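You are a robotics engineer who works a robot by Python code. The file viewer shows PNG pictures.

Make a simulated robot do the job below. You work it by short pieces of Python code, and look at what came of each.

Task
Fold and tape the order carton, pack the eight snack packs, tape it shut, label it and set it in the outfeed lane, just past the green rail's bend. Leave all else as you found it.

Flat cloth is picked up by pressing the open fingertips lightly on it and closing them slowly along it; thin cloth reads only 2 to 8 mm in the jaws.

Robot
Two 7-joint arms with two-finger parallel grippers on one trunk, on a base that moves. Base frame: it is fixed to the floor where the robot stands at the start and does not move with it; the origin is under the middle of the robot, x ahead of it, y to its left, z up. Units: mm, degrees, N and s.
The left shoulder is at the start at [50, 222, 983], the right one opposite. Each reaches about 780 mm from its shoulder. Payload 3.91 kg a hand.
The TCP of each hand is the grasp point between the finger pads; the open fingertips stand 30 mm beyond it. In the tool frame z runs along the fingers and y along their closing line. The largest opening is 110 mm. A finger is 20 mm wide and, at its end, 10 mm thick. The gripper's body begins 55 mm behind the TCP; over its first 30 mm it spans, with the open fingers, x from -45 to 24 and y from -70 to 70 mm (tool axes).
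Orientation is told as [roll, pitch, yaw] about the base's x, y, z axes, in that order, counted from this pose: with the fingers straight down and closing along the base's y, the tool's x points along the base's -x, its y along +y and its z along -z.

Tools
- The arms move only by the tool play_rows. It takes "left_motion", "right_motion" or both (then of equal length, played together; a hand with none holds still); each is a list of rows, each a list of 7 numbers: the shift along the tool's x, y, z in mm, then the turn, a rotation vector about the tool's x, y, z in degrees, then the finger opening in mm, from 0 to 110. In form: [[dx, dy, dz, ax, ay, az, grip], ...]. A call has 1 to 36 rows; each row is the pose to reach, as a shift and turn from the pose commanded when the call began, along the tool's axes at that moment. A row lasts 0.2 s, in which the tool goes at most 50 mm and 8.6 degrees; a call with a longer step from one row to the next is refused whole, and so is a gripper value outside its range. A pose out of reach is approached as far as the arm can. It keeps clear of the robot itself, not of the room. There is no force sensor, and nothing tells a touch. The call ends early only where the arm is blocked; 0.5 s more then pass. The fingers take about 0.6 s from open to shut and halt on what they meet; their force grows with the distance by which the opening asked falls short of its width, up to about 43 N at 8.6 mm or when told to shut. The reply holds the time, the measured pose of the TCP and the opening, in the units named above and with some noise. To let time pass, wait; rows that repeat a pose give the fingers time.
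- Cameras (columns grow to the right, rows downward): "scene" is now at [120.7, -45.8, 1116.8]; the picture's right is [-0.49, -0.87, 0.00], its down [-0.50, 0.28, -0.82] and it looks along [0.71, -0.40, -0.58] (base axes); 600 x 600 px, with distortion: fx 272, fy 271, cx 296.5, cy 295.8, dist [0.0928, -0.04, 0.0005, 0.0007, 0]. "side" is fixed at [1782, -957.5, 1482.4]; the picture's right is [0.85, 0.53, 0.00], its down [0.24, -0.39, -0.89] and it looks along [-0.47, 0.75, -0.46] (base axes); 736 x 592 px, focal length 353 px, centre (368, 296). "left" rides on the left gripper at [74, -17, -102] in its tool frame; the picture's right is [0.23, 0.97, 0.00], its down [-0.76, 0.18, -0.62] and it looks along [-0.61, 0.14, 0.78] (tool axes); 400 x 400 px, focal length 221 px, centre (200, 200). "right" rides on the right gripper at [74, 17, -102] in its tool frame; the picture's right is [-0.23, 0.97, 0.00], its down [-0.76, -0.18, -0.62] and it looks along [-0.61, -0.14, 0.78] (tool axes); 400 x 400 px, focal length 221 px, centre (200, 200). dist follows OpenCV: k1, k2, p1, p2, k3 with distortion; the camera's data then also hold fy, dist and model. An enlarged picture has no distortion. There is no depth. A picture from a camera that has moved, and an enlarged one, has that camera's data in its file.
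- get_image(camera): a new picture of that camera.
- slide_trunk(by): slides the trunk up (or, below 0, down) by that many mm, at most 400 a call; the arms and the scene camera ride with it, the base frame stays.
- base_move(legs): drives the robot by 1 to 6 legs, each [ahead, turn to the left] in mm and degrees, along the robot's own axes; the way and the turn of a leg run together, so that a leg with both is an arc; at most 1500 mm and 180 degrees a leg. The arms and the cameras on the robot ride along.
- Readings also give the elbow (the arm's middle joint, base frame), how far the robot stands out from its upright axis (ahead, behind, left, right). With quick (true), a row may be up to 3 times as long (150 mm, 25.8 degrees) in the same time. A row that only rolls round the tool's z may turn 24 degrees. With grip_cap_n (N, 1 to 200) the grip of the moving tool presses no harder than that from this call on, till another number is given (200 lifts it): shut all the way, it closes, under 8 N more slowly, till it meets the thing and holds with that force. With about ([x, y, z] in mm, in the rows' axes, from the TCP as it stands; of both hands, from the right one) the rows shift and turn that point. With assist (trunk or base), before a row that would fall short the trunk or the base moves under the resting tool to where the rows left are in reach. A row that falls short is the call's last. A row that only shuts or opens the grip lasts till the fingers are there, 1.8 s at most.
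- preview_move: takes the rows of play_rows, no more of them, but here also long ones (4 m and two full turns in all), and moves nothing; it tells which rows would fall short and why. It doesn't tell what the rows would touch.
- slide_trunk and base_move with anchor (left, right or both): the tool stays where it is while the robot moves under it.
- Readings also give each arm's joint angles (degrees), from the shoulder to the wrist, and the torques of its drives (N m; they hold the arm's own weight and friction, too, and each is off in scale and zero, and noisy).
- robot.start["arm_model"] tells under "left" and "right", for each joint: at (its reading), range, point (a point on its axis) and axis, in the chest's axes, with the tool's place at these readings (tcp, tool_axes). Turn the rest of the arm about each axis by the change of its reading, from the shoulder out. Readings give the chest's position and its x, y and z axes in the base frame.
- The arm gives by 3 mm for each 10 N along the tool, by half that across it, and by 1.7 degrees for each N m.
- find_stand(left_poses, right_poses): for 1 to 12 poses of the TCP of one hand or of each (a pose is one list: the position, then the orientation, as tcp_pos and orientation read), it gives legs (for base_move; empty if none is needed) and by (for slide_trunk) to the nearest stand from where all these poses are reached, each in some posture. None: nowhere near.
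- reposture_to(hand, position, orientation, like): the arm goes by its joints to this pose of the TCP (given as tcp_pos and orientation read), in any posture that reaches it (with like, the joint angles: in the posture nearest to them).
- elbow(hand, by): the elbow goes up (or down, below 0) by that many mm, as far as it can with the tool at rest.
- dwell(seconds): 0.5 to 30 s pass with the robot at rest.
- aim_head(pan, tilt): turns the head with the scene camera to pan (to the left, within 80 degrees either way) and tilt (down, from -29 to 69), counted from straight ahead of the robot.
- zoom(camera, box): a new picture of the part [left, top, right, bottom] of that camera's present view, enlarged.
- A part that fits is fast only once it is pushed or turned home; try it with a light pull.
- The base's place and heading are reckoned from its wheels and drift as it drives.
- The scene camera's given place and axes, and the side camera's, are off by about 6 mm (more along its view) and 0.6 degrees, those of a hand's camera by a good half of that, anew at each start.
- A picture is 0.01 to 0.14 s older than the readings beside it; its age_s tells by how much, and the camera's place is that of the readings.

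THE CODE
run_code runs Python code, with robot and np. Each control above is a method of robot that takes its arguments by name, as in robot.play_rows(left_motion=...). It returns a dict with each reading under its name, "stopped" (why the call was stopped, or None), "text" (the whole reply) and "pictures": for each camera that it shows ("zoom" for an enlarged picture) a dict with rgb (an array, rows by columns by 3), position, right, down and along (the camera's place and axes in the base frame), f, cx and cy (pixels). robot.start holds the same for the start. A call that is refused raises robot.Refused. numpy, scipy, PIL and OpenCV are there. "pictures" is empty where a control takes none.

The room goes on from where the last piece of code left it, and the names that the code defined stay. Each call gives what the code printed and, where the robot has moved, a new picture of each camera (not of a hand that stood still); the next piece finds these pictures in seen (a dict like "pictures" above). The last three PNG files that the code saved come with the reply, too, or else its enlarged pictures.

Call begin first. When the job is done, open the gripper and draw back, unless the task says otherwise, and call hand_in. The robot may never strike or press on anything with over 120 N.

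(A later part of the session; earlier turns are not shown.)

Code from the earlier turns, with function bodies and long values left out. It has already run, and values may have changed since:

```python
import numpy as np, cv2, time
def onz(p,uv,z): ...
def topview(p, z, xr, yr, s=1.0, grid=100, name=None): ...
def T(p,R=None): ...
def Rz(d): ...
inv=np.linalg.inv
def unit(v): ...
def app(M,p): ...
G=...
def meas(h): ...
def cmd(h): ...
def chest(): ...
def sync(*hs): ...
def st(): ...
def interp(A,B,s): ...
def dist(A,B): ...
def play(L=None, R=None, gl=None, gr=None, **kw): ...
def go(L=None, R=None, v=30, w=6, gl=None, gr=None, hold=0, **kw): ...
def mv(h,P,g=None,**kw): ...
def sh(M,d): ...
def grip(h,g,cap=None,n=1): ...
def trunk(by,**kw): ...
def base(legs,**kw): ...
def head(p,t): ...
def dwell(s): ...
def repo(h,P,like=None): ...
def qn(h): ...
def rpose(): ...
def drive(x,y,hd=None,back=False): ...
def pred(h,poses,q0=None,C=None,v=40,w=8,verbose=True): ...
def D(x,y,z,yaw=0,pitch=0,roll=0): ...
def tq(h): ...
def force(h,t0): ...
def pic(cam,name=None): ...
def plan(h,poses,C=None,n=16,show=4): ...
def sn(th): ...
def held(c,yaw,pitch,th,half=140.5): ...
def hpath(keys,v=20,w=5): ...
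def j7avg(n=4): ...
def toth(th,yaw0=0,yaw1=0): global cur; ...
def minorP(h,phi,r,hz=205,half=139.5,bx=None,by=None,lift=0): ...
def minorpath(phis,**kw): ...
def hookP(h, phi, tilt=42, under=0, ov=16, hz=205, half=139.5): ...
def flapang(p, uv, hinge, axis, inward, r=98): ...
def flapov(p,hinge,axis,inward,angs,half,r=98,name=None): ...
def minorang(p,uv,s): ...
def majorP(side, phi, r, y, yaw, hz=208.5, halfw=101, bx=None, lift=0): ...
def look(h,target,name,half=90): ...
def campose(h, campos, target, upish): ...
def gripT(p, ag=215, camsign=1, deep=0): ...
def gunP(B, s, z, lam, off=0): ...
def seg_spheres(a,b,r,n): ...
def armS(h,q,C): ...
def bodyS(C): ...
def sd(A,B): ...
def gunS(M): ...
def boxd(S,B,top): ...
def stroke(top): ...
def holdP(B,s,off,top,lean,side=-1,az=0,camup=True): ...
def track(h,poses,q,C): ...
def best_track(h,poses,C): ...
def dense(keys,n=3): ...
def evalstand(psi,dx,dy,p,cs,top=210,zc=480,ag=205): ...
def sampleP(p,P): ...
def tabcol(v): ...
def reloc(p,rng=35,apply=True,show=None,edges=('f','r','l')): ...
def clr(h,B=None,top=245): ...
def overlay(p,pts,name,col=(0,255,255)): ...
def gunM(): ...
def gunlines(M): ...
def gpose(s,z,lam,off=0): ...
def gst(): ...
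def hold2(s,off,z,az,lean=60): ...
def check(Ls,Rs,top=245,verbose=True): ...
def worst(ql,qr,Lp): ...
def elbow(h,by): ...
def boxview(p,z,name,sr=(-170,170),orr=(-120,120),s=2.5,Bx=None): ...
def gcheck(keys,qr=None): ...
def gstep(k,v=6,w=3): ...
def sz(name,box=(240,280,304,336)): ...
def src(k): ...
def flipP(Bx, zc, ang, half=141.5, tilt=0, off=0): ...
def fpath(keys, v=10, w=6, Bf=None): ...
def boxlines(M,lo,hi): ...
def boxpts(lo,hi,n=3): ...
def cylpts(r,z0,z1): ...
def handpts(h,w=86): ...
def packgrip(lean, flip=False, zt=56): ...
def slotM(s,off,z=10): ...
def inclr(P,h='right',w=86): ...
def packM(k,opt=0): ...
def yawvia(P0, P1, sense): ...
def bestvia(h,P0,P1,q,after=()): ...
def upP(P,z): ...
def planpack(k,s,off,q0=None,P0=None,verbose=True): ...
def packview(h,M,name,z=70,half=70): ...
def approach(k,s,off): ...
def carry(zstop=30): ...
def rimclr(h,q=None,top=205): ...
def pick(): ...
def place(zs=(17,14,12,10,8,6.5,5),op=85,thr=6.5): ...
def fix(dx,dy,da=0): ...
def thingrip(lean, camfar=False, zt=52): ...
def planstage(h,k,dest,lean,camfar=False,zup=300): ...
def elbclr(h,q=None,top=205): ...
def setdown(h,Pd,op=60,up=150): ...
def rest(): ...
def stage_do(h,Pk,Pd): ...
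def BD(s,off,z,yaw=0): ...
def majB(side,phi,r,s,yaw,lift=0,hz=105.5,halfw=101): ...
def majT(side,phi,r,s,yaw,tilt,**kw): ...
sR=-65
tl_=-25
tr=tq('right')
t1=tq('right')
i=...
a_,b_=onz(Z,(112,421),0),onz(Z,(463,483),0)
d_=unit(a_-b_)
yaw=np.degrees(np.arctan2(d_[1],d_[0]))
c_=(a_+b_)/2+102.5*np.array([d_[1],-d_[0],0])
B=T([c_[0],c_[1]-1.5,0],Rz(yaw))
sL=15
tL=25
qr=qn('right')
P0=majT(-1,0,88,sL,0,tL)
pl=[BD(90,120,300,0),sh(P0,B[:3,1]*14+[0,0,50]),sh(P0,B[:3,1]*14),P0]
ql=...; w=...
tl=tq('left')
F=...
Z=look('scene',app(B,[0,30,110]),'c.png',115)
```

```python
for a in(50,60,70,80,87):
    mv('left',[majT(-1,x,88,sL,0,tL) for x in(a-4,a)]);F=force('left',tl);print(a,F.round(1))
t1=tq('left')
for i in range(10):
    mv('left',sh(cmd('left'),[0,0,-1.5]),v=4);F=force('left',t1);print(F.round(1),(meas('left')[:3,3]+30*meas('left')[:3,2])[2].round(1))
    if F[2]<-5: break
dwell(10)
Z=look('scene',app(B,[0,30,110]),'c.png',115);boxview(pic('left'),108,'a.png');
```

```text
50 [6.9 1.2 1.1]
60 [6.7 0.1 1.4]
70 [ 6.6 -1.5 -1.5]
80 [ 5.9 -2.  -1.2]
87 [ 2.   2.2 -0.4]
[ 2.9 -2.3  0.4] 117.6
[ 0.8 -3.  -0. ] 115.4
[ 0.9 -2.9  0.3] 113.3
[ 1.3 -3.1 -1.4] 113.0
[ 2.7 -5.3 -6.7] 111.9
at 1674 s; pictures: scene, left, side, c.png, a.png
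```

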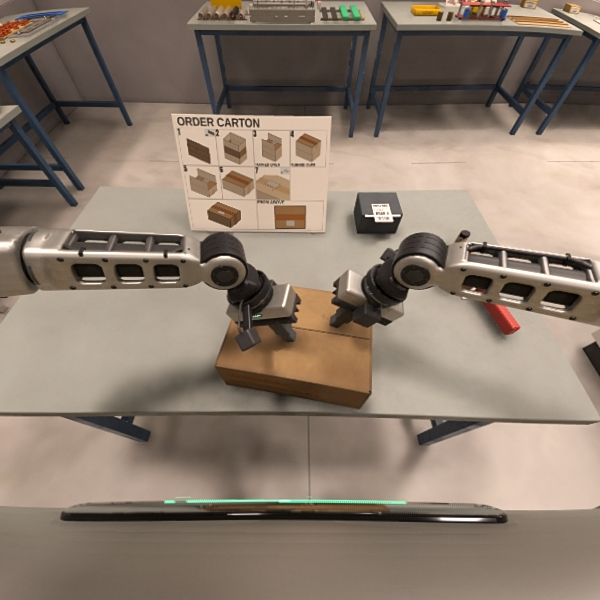

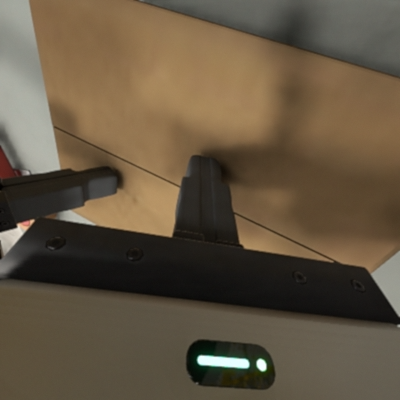

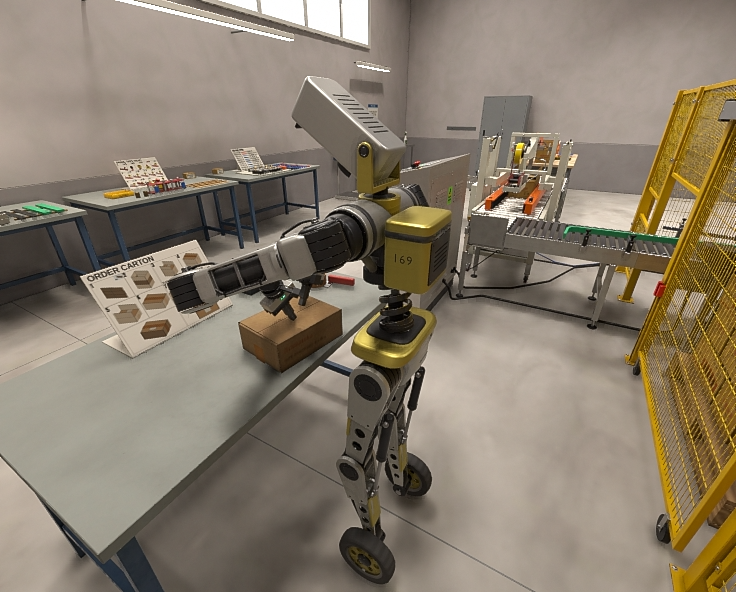

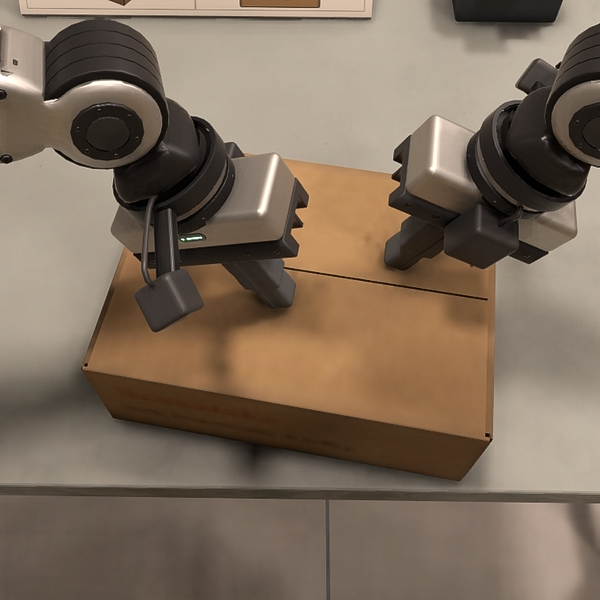

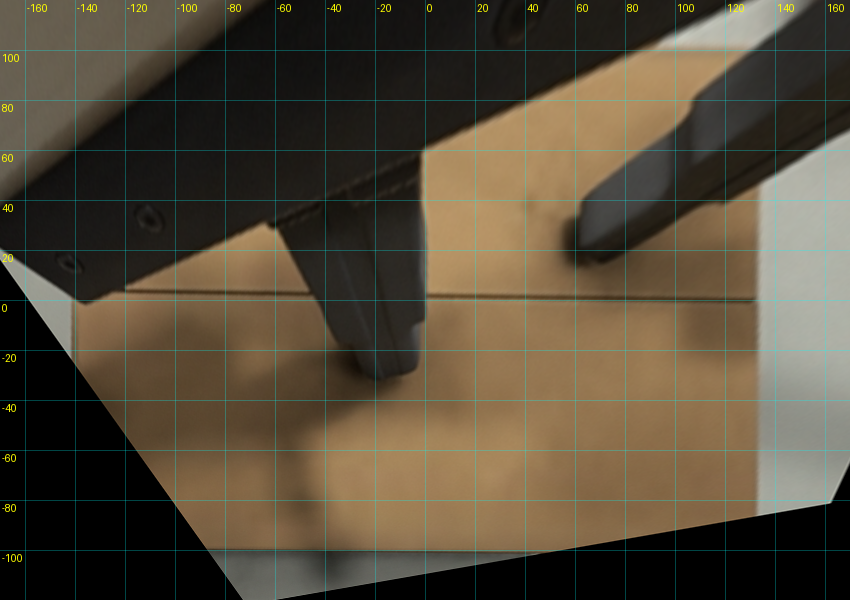

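```python
angs=list(range(86,44,-4))
go(L=[majT(-1,a,88,sL,0,tL,lift=1) for a in angs],R=[majT(1,a,88,-65,180,-25,lift=1) for a in angs])
sync();go(L=[sh(cmd('left'),[0,0,30]),D(100,-500,300,0)],R=[sh(cmd('right'),[0,0,30]),D(200,-930,300,120)]);dwell(2)
Z=look('scene',app(B,[0,0,100]),'a.png',115);sz('b.png',(220,270,360,385))
a_=topview(Z,0,(-20,280),(-900,-520),2.4,grid=20,name='c.png')
seq=[flipP(B,260,180,190,25),flipP(B,75,180,170,25),flipP(B,75,180,140,25)]
for i,h in enumerate(('left','right')):
    q,w,m=pred(h,[s[i] for s in seq]);plan(h,[s[i] for s in seq],n=10,show=3)
```

```text
left [ 53.  64. -66.  91. 141. -72.  89.] err 0.0 minmargin 21 elb [ -73. -221.  402.]
left [ 42.  46. -73.  65. 140. -69.  65.] err 0.0 minmargin 21 elb [ -46. -278.  323.]
left [ 42.  45. -75.  69. 140. -64.  67.] err 0.0 minmargin 21 elb [ -43. -282.  321.]
left start [ 72.  66. -91.  91. -29.  67. -99.] elb [ -62. -217.  439.] end [  52.   46.  -93.   69.  -26.   60. -120.] err 0 margin 48
left start [ 37.  58. -41.  91. 129. -79.  96.] elb [ -83. -235.  356.] end [ 30.  41. -53.  69. 123. -71.  74.] err 0 margin 35
left start [ 33.  55. -34.  91. -55.  82. -82.] elb [ -85. -242.  342.] end [  25.   38.  -42.   69.  -65.   76. -103.] err 0 margin 33
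right [ 170.  147. -147.  123.   98.  -96. -172.] err 67.6 minmargin 0 elb [ -215. -1097.   240.]
right [ 166.  147. -147.  104.   96.  -84. -172.] err 198.9 minmargin 0 elb [ -234. -1097.   243.]
right [ 165.  147. -147.  108.   96.  -80. -172.] err 225.9 minmargin 0 elb [ -237. -1097.   244.]
right start [-10.  45.  13. 117. 109. -80. 115.] elb [ -206. -1141.   277.] end [ -8.  29.  -4.  93.  94. -74.  89.] err 0 margin 27
right start [  85.   89. -112.  117.  -25.   44.  -99.] elb [ -163. -1222.   473.] end [  55.   61. -111.   93.    2.   35. -140.] err 0 margin 27
right start [ 67.  89. -94. 117. -26.  45. -99.] elb [ -164. -1222.   472.] end [  46.   63.  -98.   93.  -10.   35. -131.] err 0 margin 27
at 1681 s; pictures: scene, right, left, side, a.png, b.png, c.png
```

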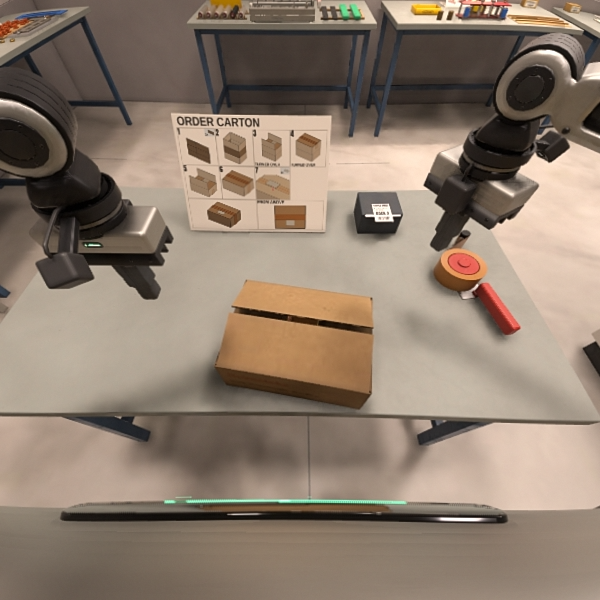

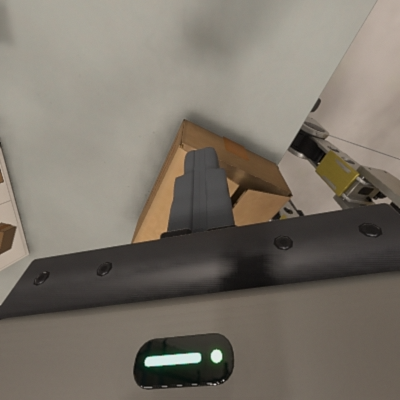

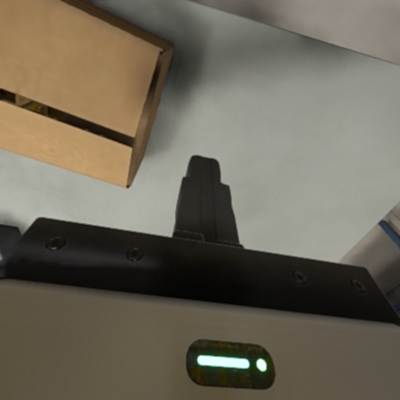

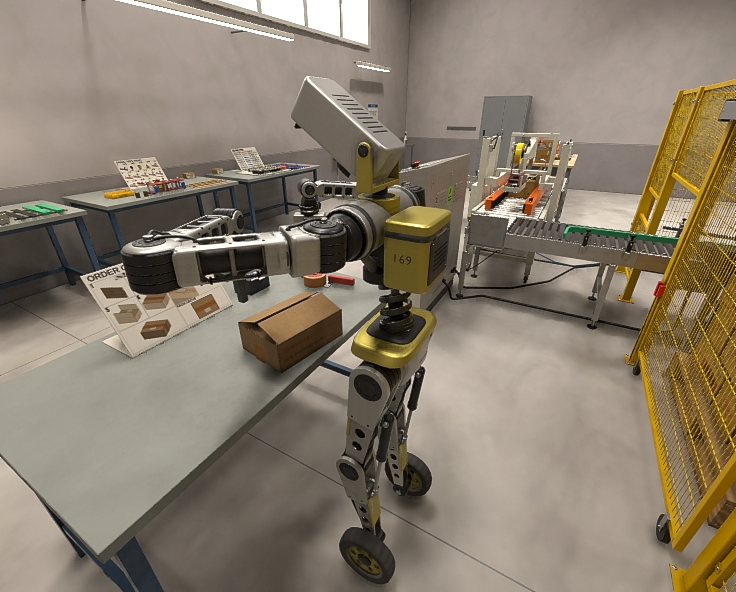

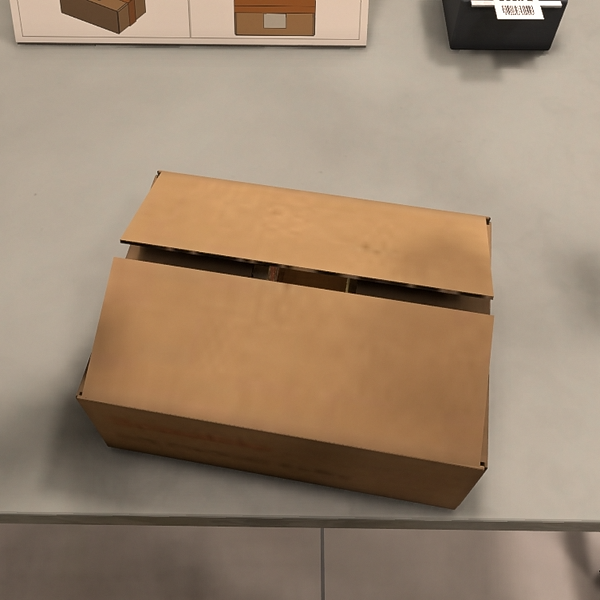

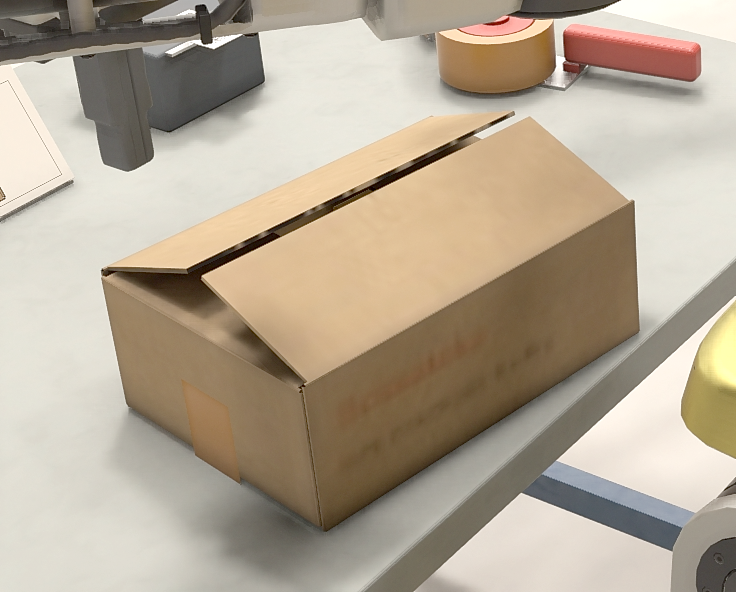

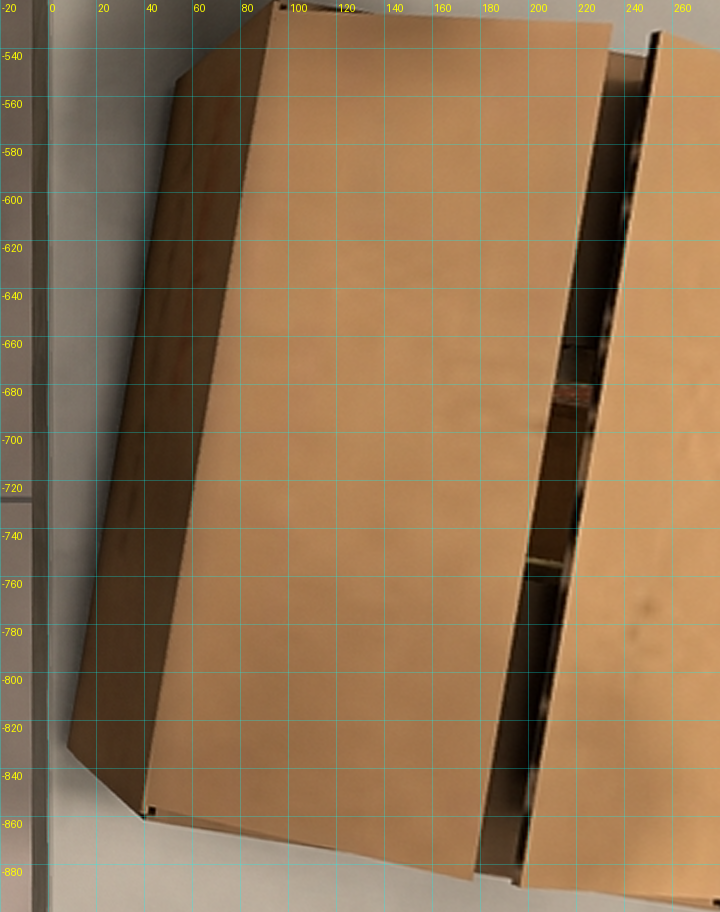

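```python
B=T([131.4,-710,0],Rz(80.7));sync()
mv('right',[D(150,-950,300,60),D(100,-950,300,0)],g=110);grip('left',110)
seq=[flipP(B,240,180,190,25),flipP(B,76,180,170,25),flipP(B,76,180,149,25)]
for i,h in enumerate(('left','right')):
    q,w,m=pred(h,[s[i] for s in seq]);assert w<1.5
go(L=[s[0] for s in seq[:2]],R=[s[1] for s in seq[:2]],v=22,w=6);sync();go(L=seq[2][0],R=seq[2][1],v=8)
def squeeze(Bx,z,tilt,Fw=16,h0=147):
    tl,tr=tq('left'),tq('right');s_=Bx[:3,0]
    for hf in np.arange(h0,126,-1.5):
        L,R=flipP(Bx,z,180,hf,tilt);play([L],[R]);Fl,Fr=force('left',tl),force('right',tr)
        gap=(meas('left')[:3,3]-meas('right')[:3,3])@s_;print(hf,'%.1f %.1f'%(-Fl@s_,Fr@s_),'pre %.1f'%(gap-(L[:3,3]-R[:3,3])@s_))
        if (Fr@s_-Fl@s_)/2>Fw: break
    return hf
hf=squeeze(B,76,25);st()
```

```text
left [ 52.  63. -66.  89. 140. -72.  86.] err 0.0 minmargin 21 elb [ -70. -225.  393.]
left [ 42.  46. -73.  65. 140. -70.  65.] err 0.0 minmargin 21 elb [ -45. -279.  322.]
left [ 42.  46. -74.  68. 140. -66.  66.] err 0.0 minmargin 21 elb [ -44. -281.  321.]
right [ 16.  86. -45. 116. 151. -44.  82.] err 0.0 minmargin 13 elb [ -164. -1222.   453.]
right [ 20.  64. -63.  92. 148. -43.  63.] err 0.0 minmargin 13 elb [ -130. -1185.   347.]
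right [ 23.  62. -67.  93. 148. -39.  65.] err 0.0 minmargin 13 elb [ -120. -1181.   343.]
147.0 0.6 2.6 pre -0.4
145.5 1.6 2.3 pre -1.9
144.0 1.3 2.3 pre -0.7
142.5 3.5 5.3 pre 1.6
141.0 5.5 7.0 pre 4.5
139.5 8.5 10.9 pre 7.1
138.0 11.1 14.1 pre 10.1
136.5 14.7 14.7 pre 13.0
135.0 15.6 20.4 pre 15.9
left pos [ 159.2 -538.2   89.2] z [-0.14 -0.89 -0.43] y [-0.99  0.16  0.  ] w 110.0 err [0.9 7.5 0.5] aerr [ 0.6 -0.1  0.4] q [ 45.  46. -79.  69. 142. -63.  66.]
right pos [ 102.1 -882.3   88.9] z [ 0.15  0.89 -0.43] y [ 0.99 -0.16 -0.  ] w 110.0 err [-2.4 -8.1  0.2] aerr [-0.3  0.1  0. ] q [ 23.  62. -66.  93. 146. -39.  66.]
chest [-243.6 -703.2  483.6] hd 0.5 t 1697.4
at 1697 s; pictures: scene, right, left, side
```

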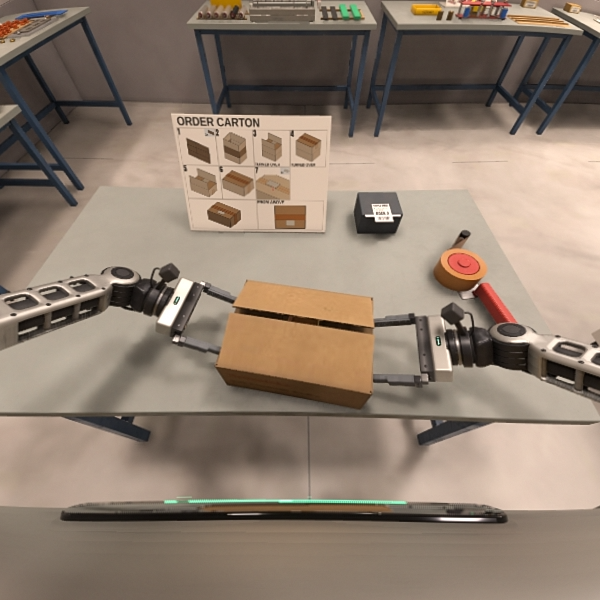

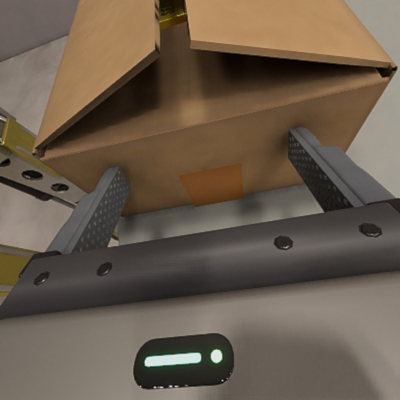

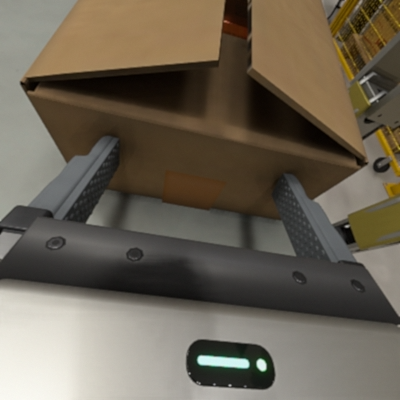

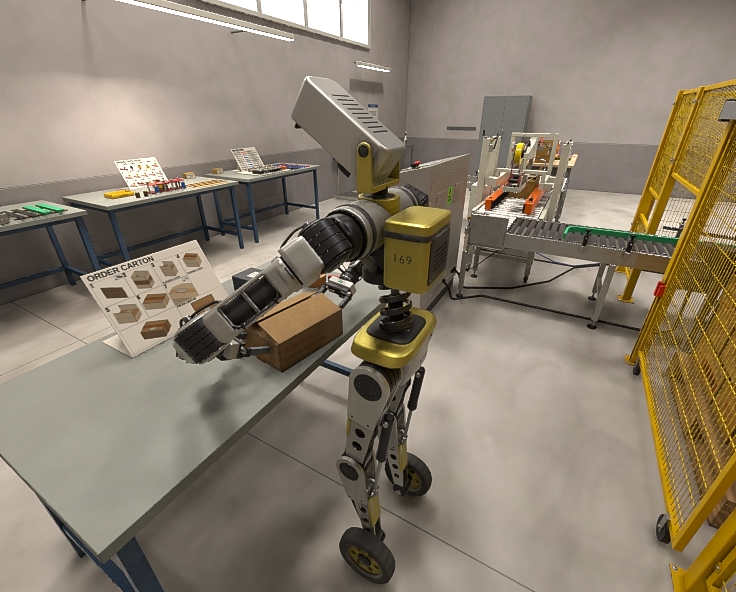

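```python
def bmove(B0,B1,z,hf,tilt,v=6,w=1.5):
    d,a=dist(B0,B1);n=int(max(1,np.ceil(d/v),np.ceil(a/w)))
    PP=[flipP(interp(B0,B1,(i+1)/n),z,180,hf,tilt) for i in range(n)];return play([p_[0] for p_ in PP],[p_[1] for p_ in PP])
tl,tr=tq('left'),tq('right')
B1=sh(B,[0,0,12]);bmove(B,B1,76,hf,25,v=3);print(force('left',tl),force('right',tr));sz('a.png',(220,270,360,385))
B2=T([151,-776,12],Rz(90));bmove(B1,B2,76,hf,25);dwell(3);sz('b.png',(220,260,360,375))
B3=sh(B2,[0,0,-9]);bmove(B2,B3,76,hf,25,v=3);tl,tr=tq('left'),tq('right')
for i in range(6):
    B3=sh(B3,[0,0,-1.2]);L,R=flipP(B3,76,180,hf,25);play([L],[R]);f=force('left',tl)[2]+force('right',tr)[2];print(B3[2,3],f)
    if f<-5: break
PP=[flipP(B3,76,180,x,25) for x in np.arange(hf+2,150,2.5)]+[flipP(B3,80,180,160,25),flipP(B3,100,180,175,25),flipP(B3,140,180,180,25),flipP(B3,180,180,185,25),flipP(B3,220,180,190,25)]
play([p_[0] for p_ in PP],[p_[1] for p_ in PP])
B=T([151,-776,0],Rz(90));boxview(look('scene',app(B,[0,0,100]),None,115),105,'c.png');
```

```text
[ 1.13 -0.24  3.18] [-2.39 -2.15  7.43]
1.8 0.4914581822571369
0.6000000000000001 -8.007927789352163
at 1709 s; pictures: scene, right, left, side, a.png, b.png, c.png
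```

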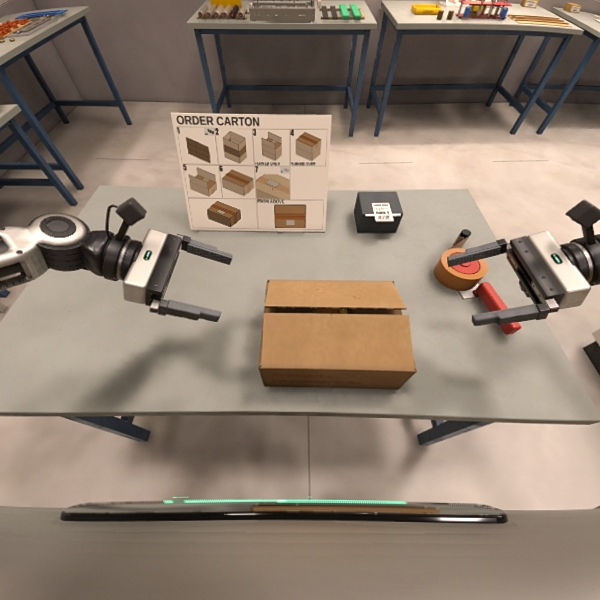

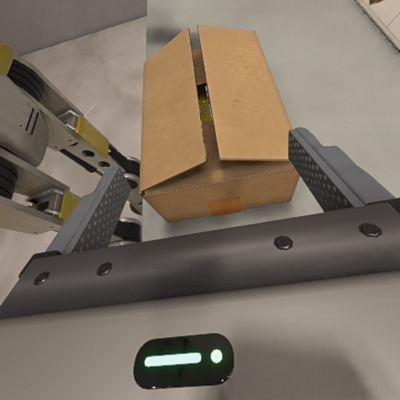

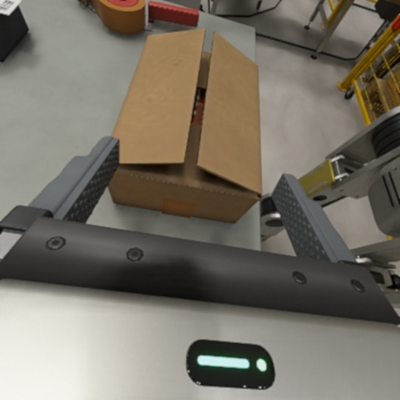

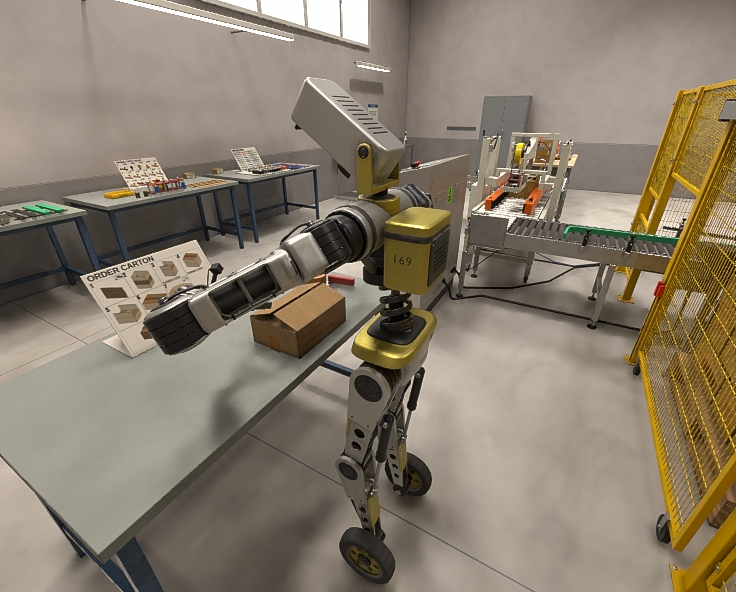

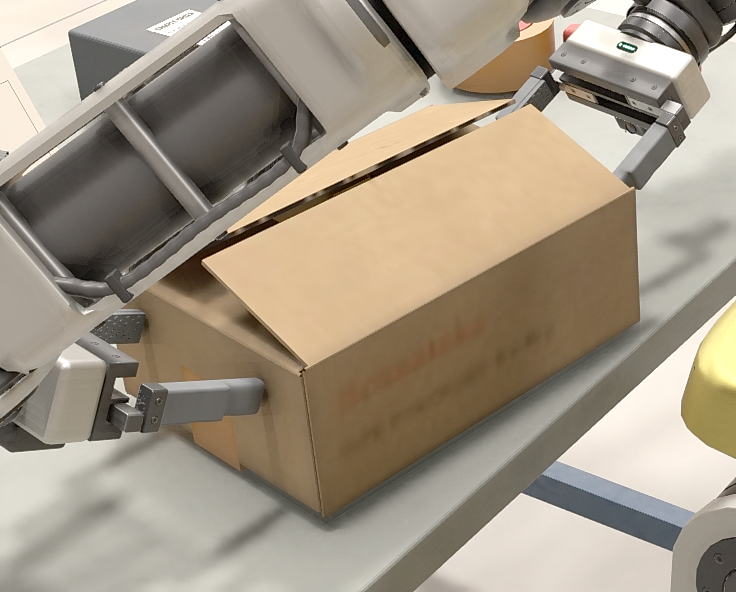

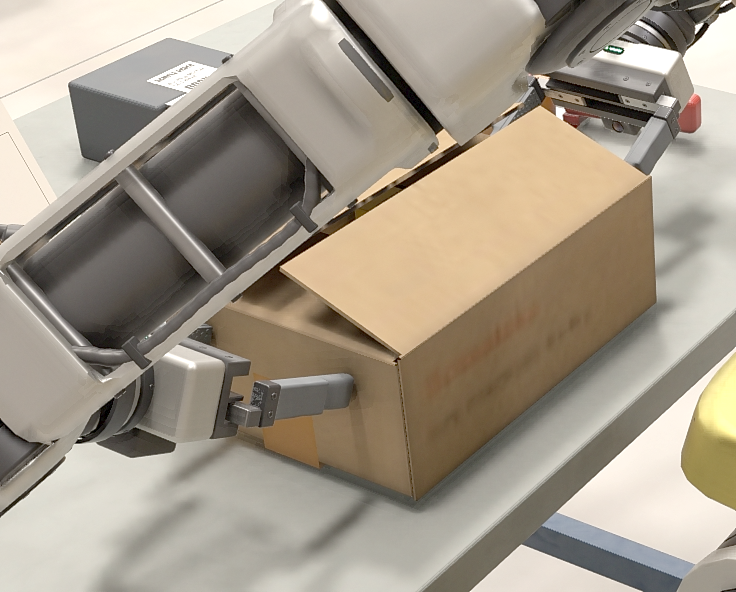

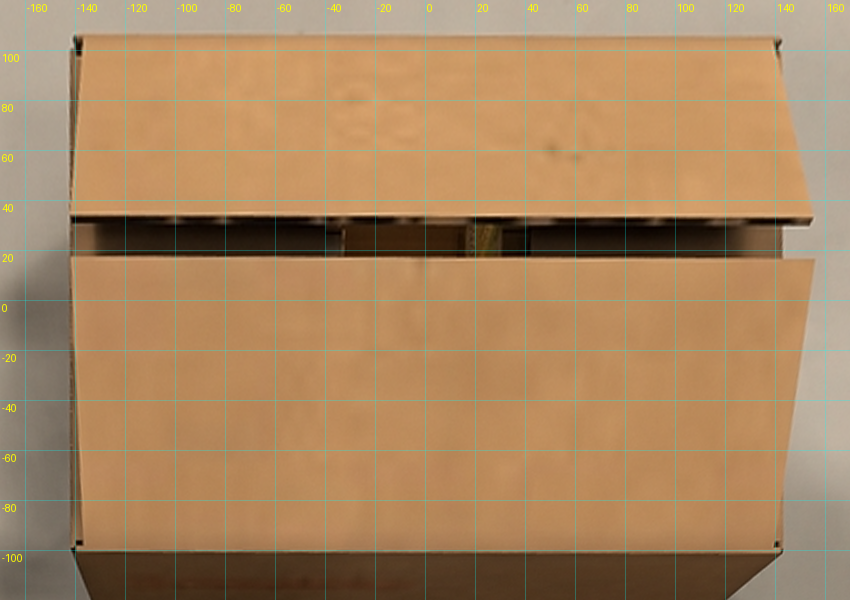

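```python
sync()
for h,P in(('left',D(130,-480,360,0)),('right',D(130,-980,350,0))):
    q,w,m=pred(h,[P]);assert w<1.5
go(L=D(130,-480,360,0),R=D(130,-980,350,0),v=30,w=6)
base([[-195,0]]);drive(-440,-1262,0)
x,y,hd=rpose();base([[-250-x,0]]);head(10,52)
reloc(pic('scene'));reloc(pic('scene'));print(rpose());st();sync()
Z=look('scene',[380,-1170,30],None,80);overlay(Z,gunlines(G.GUN0@T([0,0,2.5])),'a.png')
topview(Z,44,(140,500),(-1260,-1060),2.6,grid=20,name='b.png');
```

```text
left [ 117.   57. -108.  119.  105.  -87.   59.] err 0.0 minmargin 25 elb [ -34. -242.  557.]
right [ 111.   68. -102.  119.  100.  -93.   52.] err 0.0 minmargin 19 elb [  -64. -1193.   523.]
robot [ -417.6 -1261.7     1.2] [421.0, 293.0, 525.0, 555.0]
reloc [-11.34  -8.92  -0.04] inl 65 / 68 y-edge 20 rms 0.72
reloc [ 0.01  0.1  -0.03] inl 63 / 63 y-edge 18 rms 0.60
(np.float64(-266.0788609250021), np.float64(-1261.8802579090793), np.float64(0.874181749284408))
left pos [  107.  -1039.5   359.2] z [-0. -0. -1.] y [-0.02  1.    0.  ] w 110.0 err [0.2 0.1 0.2] aerr [ 0.  -0.1  0.1] q [  91.   57.  -78.  119.   97. -102.   63.]
right pos [  110.  -1538.6   347.6] z [ 0.01  0.   -1.  ] y [-0.01  1.    0.  ] w 110.0 err [ 0.1 -0.1  0.1] aerr [ 0.  -0.1  0. ] q [  72.   65.  -57.  120.   91. -108.   53.]
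chest [ -264.  -1265.    483.2] hd 1.0 t 1728.4
at 1728 s; pictures: scene, right, left, side, a.png, b.png
```

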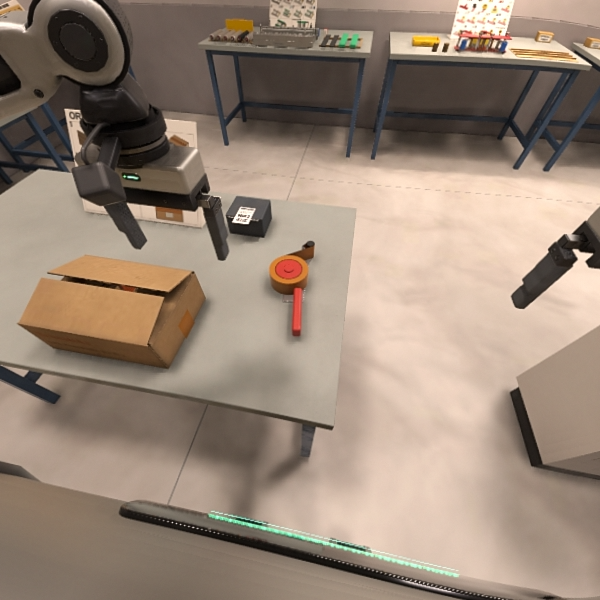

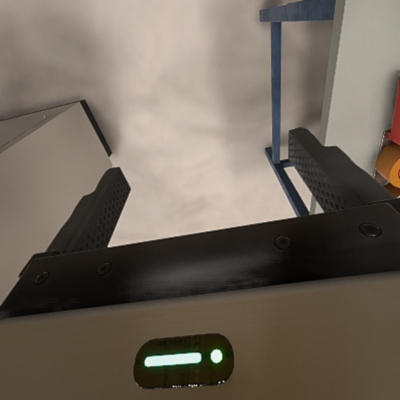

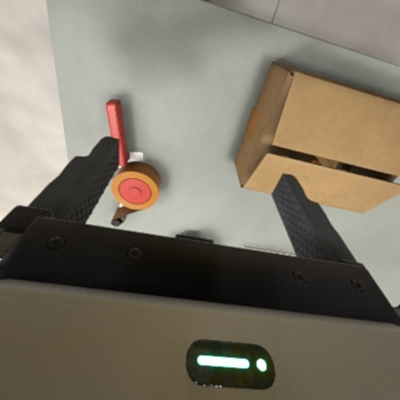

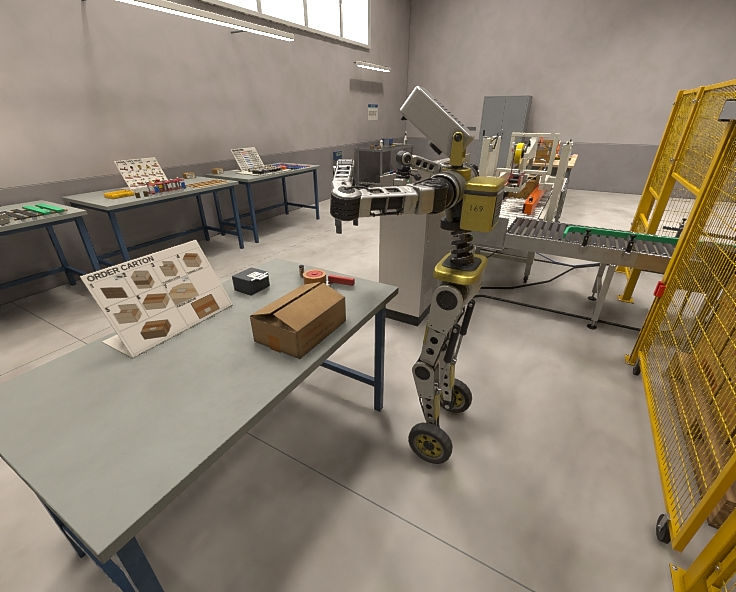

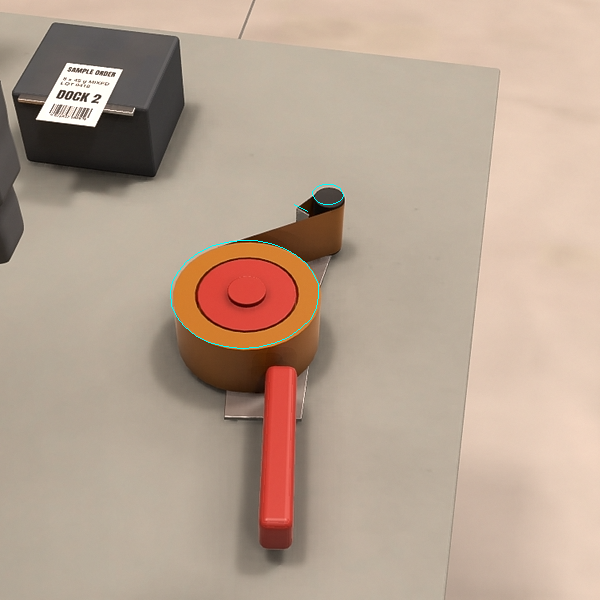

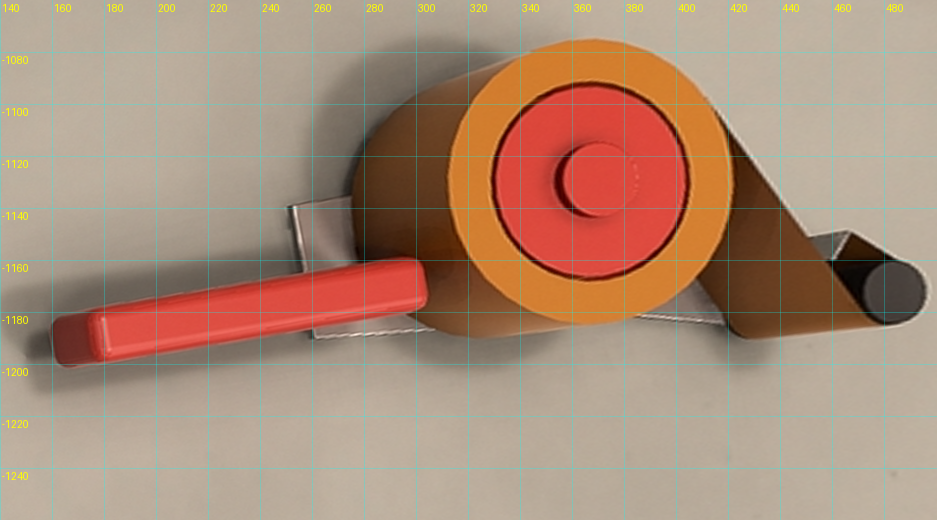

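```python
Pg=G.GUN0@T([0.7,0,2.5])@G.TG;Ppre=sh(Pg,-Pg[:3,2]*70)
seq=[D(190,-1120,330,-80),D(220,-1170,280,-170),sh(Ppre,[0,0,110]),Ppre]
q,w,m=pred('left',seq+[Pg]);assert w<1.5
mv('left',seq[:3],g=56);sync('left');mv('left',Ppre,v=20);sync('left');pic('left','a.png')
mv('left',sh(Pg,-Pg[:3,2]*15),v=10);sync('left');mv('left',Pg,v=6);st()
grip('left',0,cap=200);grip('left',0)
TGn=inv(G.GUN0@T([0.7,0,2.5]))@meas('left');print(dist(TGn,G.TG));G.TG=TGn
mv('left',sh(Pg,[0,0,40]),v=8);st()
Z=look('scene',[380,-1170,70],None,80);overlay(Z,gunlines(gunM()),'b.png')
```

```text
left [  85.   35.  -77.   97.   87. -101.  -19.] err 0.0 minmargin 14 elb [  34. -883.  467.]
left [  77.   23.  -75.   86.   78.  -99. -111.] err 0.0 minmargin 14 elb [  56. -937.  428.]
left [ 53.  25. -77. 109.  15. -92. -97.] err 0.0 minmargin 14 elb [   4. -928.  319.]
left [ 43.  23. -81.  94.   4. -77. -93.] err 0.0 minmargin 14 elb [ -25. -943.  278.]
left [ 43.  17. -81.  74.   4. -63. -94.] err 0.0 minmargin 14 elb [ -18. -970.  273.]
left pos [  259.6 -1175.3    34.9] z [ 0.66  0.11 -0.75] y [ 0.16 -0.99  0.  ] w 56.1 err [ 0.9  0.1 -0.6] aerr [-0.2  0.2  0. ] q [  61.   15. -110.   74.   18.  -60.  -74.]
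right pos [  110.1 -1538.6   347.6] z [ 0.01  0.   -1.  ] y [-0.01  1.    0.  ] w 110.0 err [ 0.1 -0.   0. ] aerr [0. 0. 0.] q [  72.   65.  -57.  120.   91. -108.   53.]
chest [ -264.  -1265.    483.2] hd 1.0 t 1740.3
(np.float64(0.8424105796817558), np.float64(0.2633602176811451))
left pos [  259.2 -1175.6    76.4] z [ 0.66  0.11 -0.75] y [ 0.17 -0.99 -0.  ] w 21.7 err [ 0.5 -0.2  0.9] aerr [0.1 0.1 0.3] q [  65.   18. -108.   82.   21.  -65.  -76.]
right pos [  110.4 -1538.6   347.5] z [ 0.  0. -1.] y [-0.01  1.   -0.  ] w 110.0 err [ 0.4 -0.  -0.1] aerr [-0.   0.1 -0. ] q [  72.   65.  -57.  120.   91. -108.   53.]
chest [ -263.6 -1265.    483.2] hd 1.0 t 1742.5
at 1743 s; pictures: scene, left, side, a.png, b.png
```

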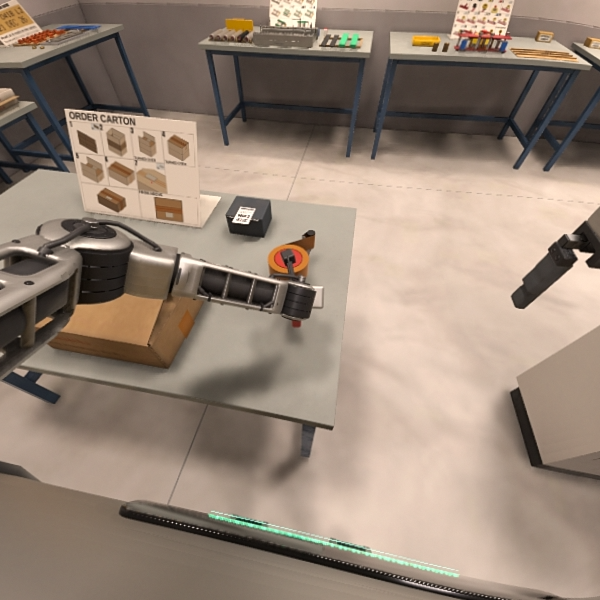

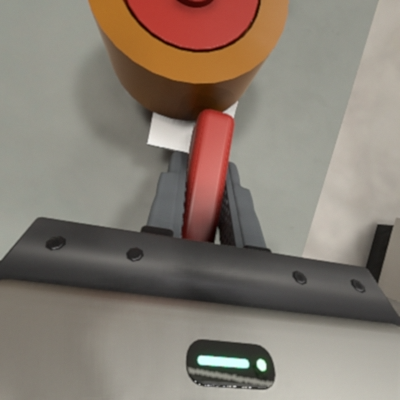

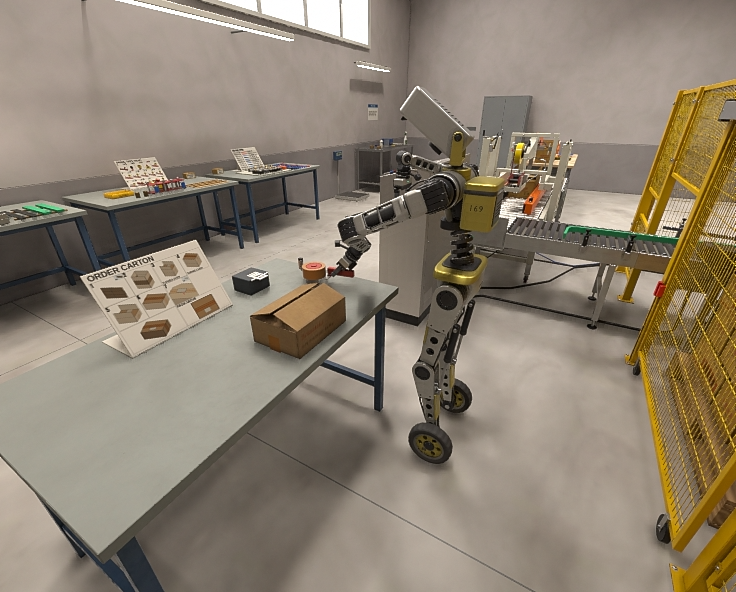

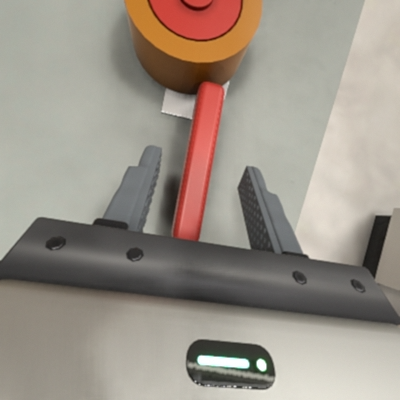

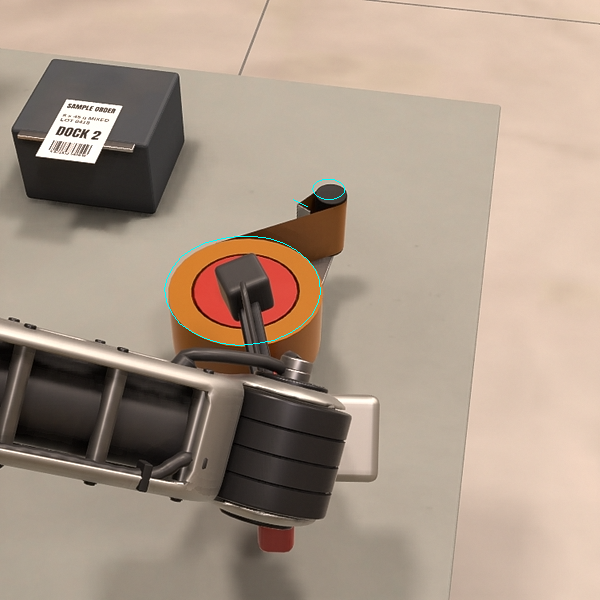

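```python
sync();Cn=chest();TG=G.TG
Bq=Cn@T([450,190,-Cn[2,3]],Rz(90));Pm=gunP(Bq,-20,335,10)@TG;lift=upP(cmd('left'),385)
sg=-1;mid=interp(T(lift[:3,3],lift[:3,:3]@Rz(90*sg)),T(Pm[:3,3],Pm[:3,:3]@Rz(-90*sg)),0.5)
q,w,m=pred('left',[lift,mid,Pm]);assert w<1.5
mv('left',[lift,mid,Pm],v=25,w=5)
Hp=holdP(Bq,-70,0,210,58,side=1,az=15);Hpark=sh(Hp,[80,-300,110])
repo('right',Hpark,like=[57,59,-62,126,31,-60,-124])
base([[-185,0]]);drive(-450,-965,0)
x,y,hd=rpose();base([[-296-x,0]]);head(0,48)
reloc(pic('scene'));reloc(pic('scene'));print(rpose());st();sync()
Z=look('scene',app(B,[0,0,100]),None,110);boxview(Z,105,'a.png')
M=gunM();Zg=look('scene',app(M,[55,-30,24]),None,75);overlay(Zg,gunlines(M),'c.png')
```

```text
left [101.  27. -94. 105.  58. -86. -91.] err 0.0 minmargin 29 elb [  51. -921.  534.]
left [101.  40. -77. 118.  62. -92.  -9.] err 0.0 minmargin 23 elb [  14. -860.  531.]
left [103.  51. -61. 122.  74. -95.  72.] err 0.0 minmargin 20 elb [ -26. -819.  536.]
robot [-446.8 -962.6    0.2] [552.0, 293.0, 499.0, 537.0]
reloc [-6.52 -2.86 -0.18] inl 60 / 66 y-edge 9 rms 0.57
reloc [ 0.02 -0.3  -0.01] inl 63 / 66 y-edge 8 rms 0.41
(np.float64(-303.31815051967715), np.float64(-963.4620693492841), np.float64(-0.3163211071826153))
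left pos [ 142.2 -789.   547.7] z [ 0.74 -0.11 -0.66] y [ 0.    0.99 -0.17] w 21.7 err [0.  0.1 0.2] aerr [0.  0.  0.1] q [  92.   47.  -48.  122.   69. -103.   68.]
right pos [  202.4 -1151.5   348.5] z [ 0.82  0.22 -0.53] y [ 0.26 -0.97  0.  ] w 110.0 err [ 0.1 -0.   0.2] aerr [0. 0. 0.] q [  60.   60.  -62.  126.   34.  -61. -125.]
chest [-303.  -963.9  482.8] hd -0.1 t 1773.0
at 1773 s; pictures: scene, right, left, side, a.png, c.png
```

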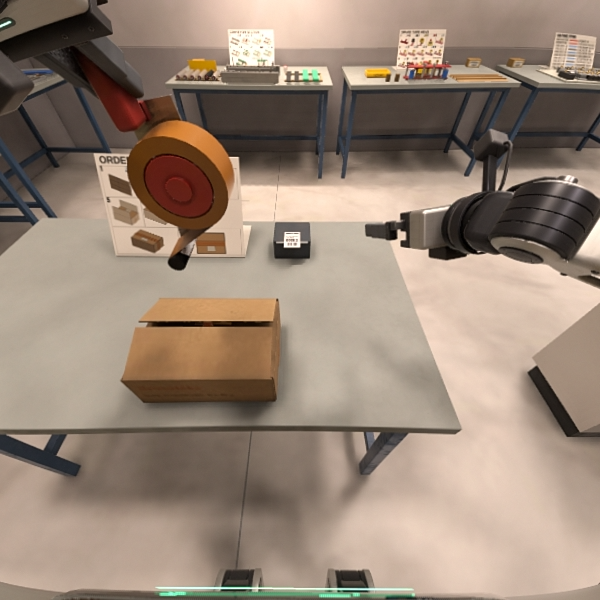

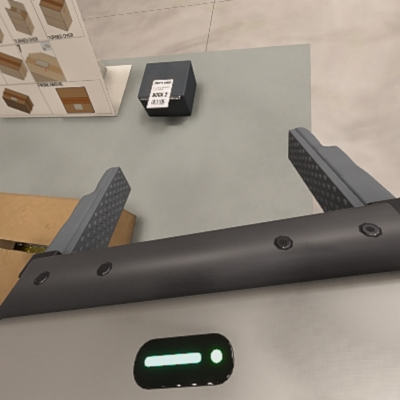

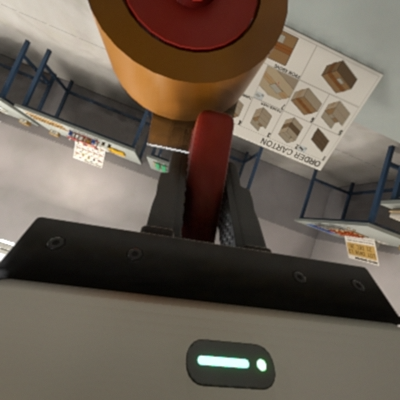

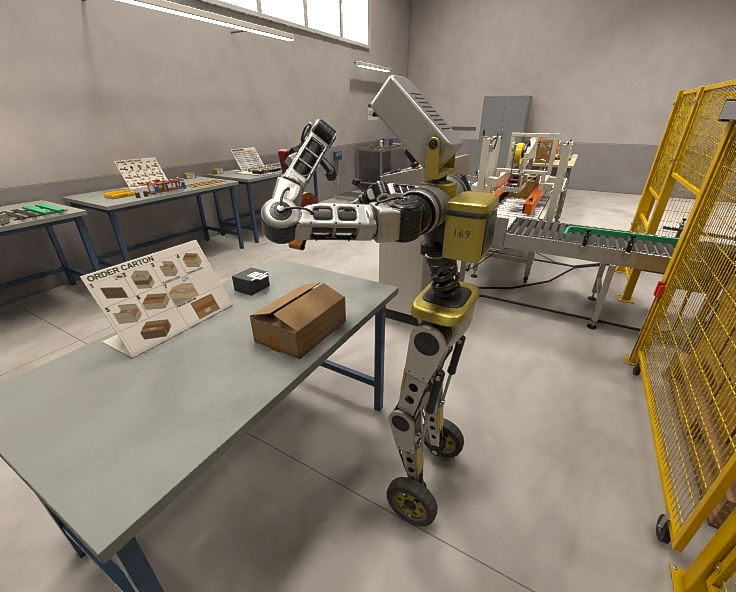

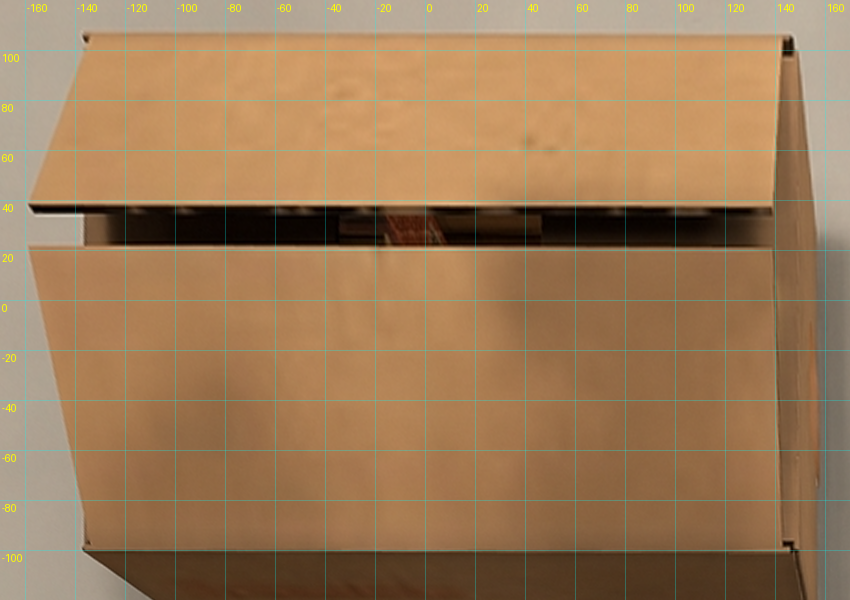

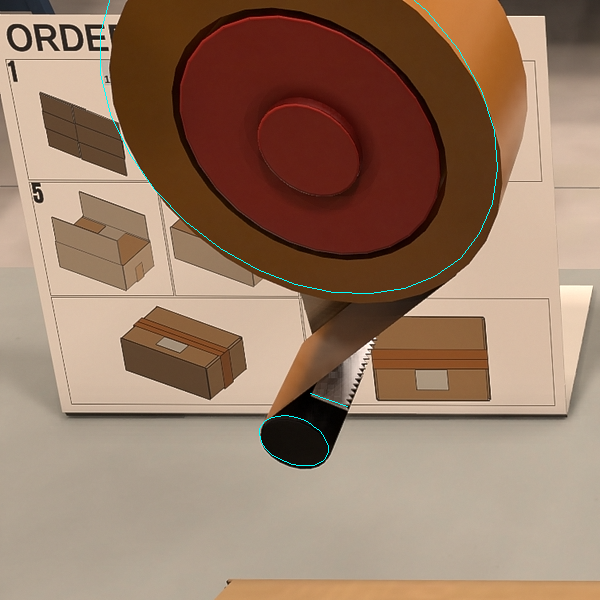

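```python
B=T([153,-781,0],Rz(90));Bn=B.copy();TOP=108
trunk(-100);sync()
q,w,m=pred('left',[gpose(0,290,5)]);assert w<1.5;mv('left',gpose(0,290,5),v=25)
elbow('left',60);sync()
Rs=[hold2(-230,20,200,35),hold2(-110,20,190,22),hold2(-15,0,175,22)]
q,w,m=pred('right',Rs);assert w<1.5
print(worst(qn('left'),q,cmd('left')))
mv('right',Rs,g=110,v=20);sync('right')
mv('right',hold2(-15,0,154,22),v=8)
boxview(pic('right'),146,'a.png');st()
```

```text
left [ 108.   43.  -59.  112.   74. -104.   65.] err 0.0 minmargin 11 elb [ -38. -552.  465.]
right [  55.   48.  -69.  137.   24.  -62. -126.] err 0.0 minmargin 7 elb [  -76. -1395.   265.]
right [  53.   12.  -75.  122.    3.  -90. -116.] err 0.0 minmargin 7 elb [  -15. -1231.   209.]
right [  55.   -5.  -78.  100.    0.  -85. -114.] err 0.0 minmargin 7 elb [  -10. -1144.   216.]
(20, 'gun', 'cam', array([-10.,  -0., 338.]), array([-43.,  69., 315.]))
left pos [ 149.3 -793.8  505.5] z [ 0.74 -0.05 -0.67] y [-0.01  1.   -0.09] w 21.7 err [ 0.3  0.3 -0.2] aerr [-0.   0.1  0. ] q [131.  48. -87. 111.  86. -87.  67.]
right pos [ 134.9 -805.2  178.2] z [ 0.8   0.32 -0.5 ] y [ 0.37 -0.93 -0.01] w 110.0 err [ 1.3 -1.4  0.5] aerr [ 0.4  0.  -0.2] q [  56.   -4.  -82.   98.   -0.  -83. -110.]
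chest [-303.6 -964.3  382.2] hd -0.1 t 1783.2
at 1783 s; pictures: scene, right, left, side, a.png
```

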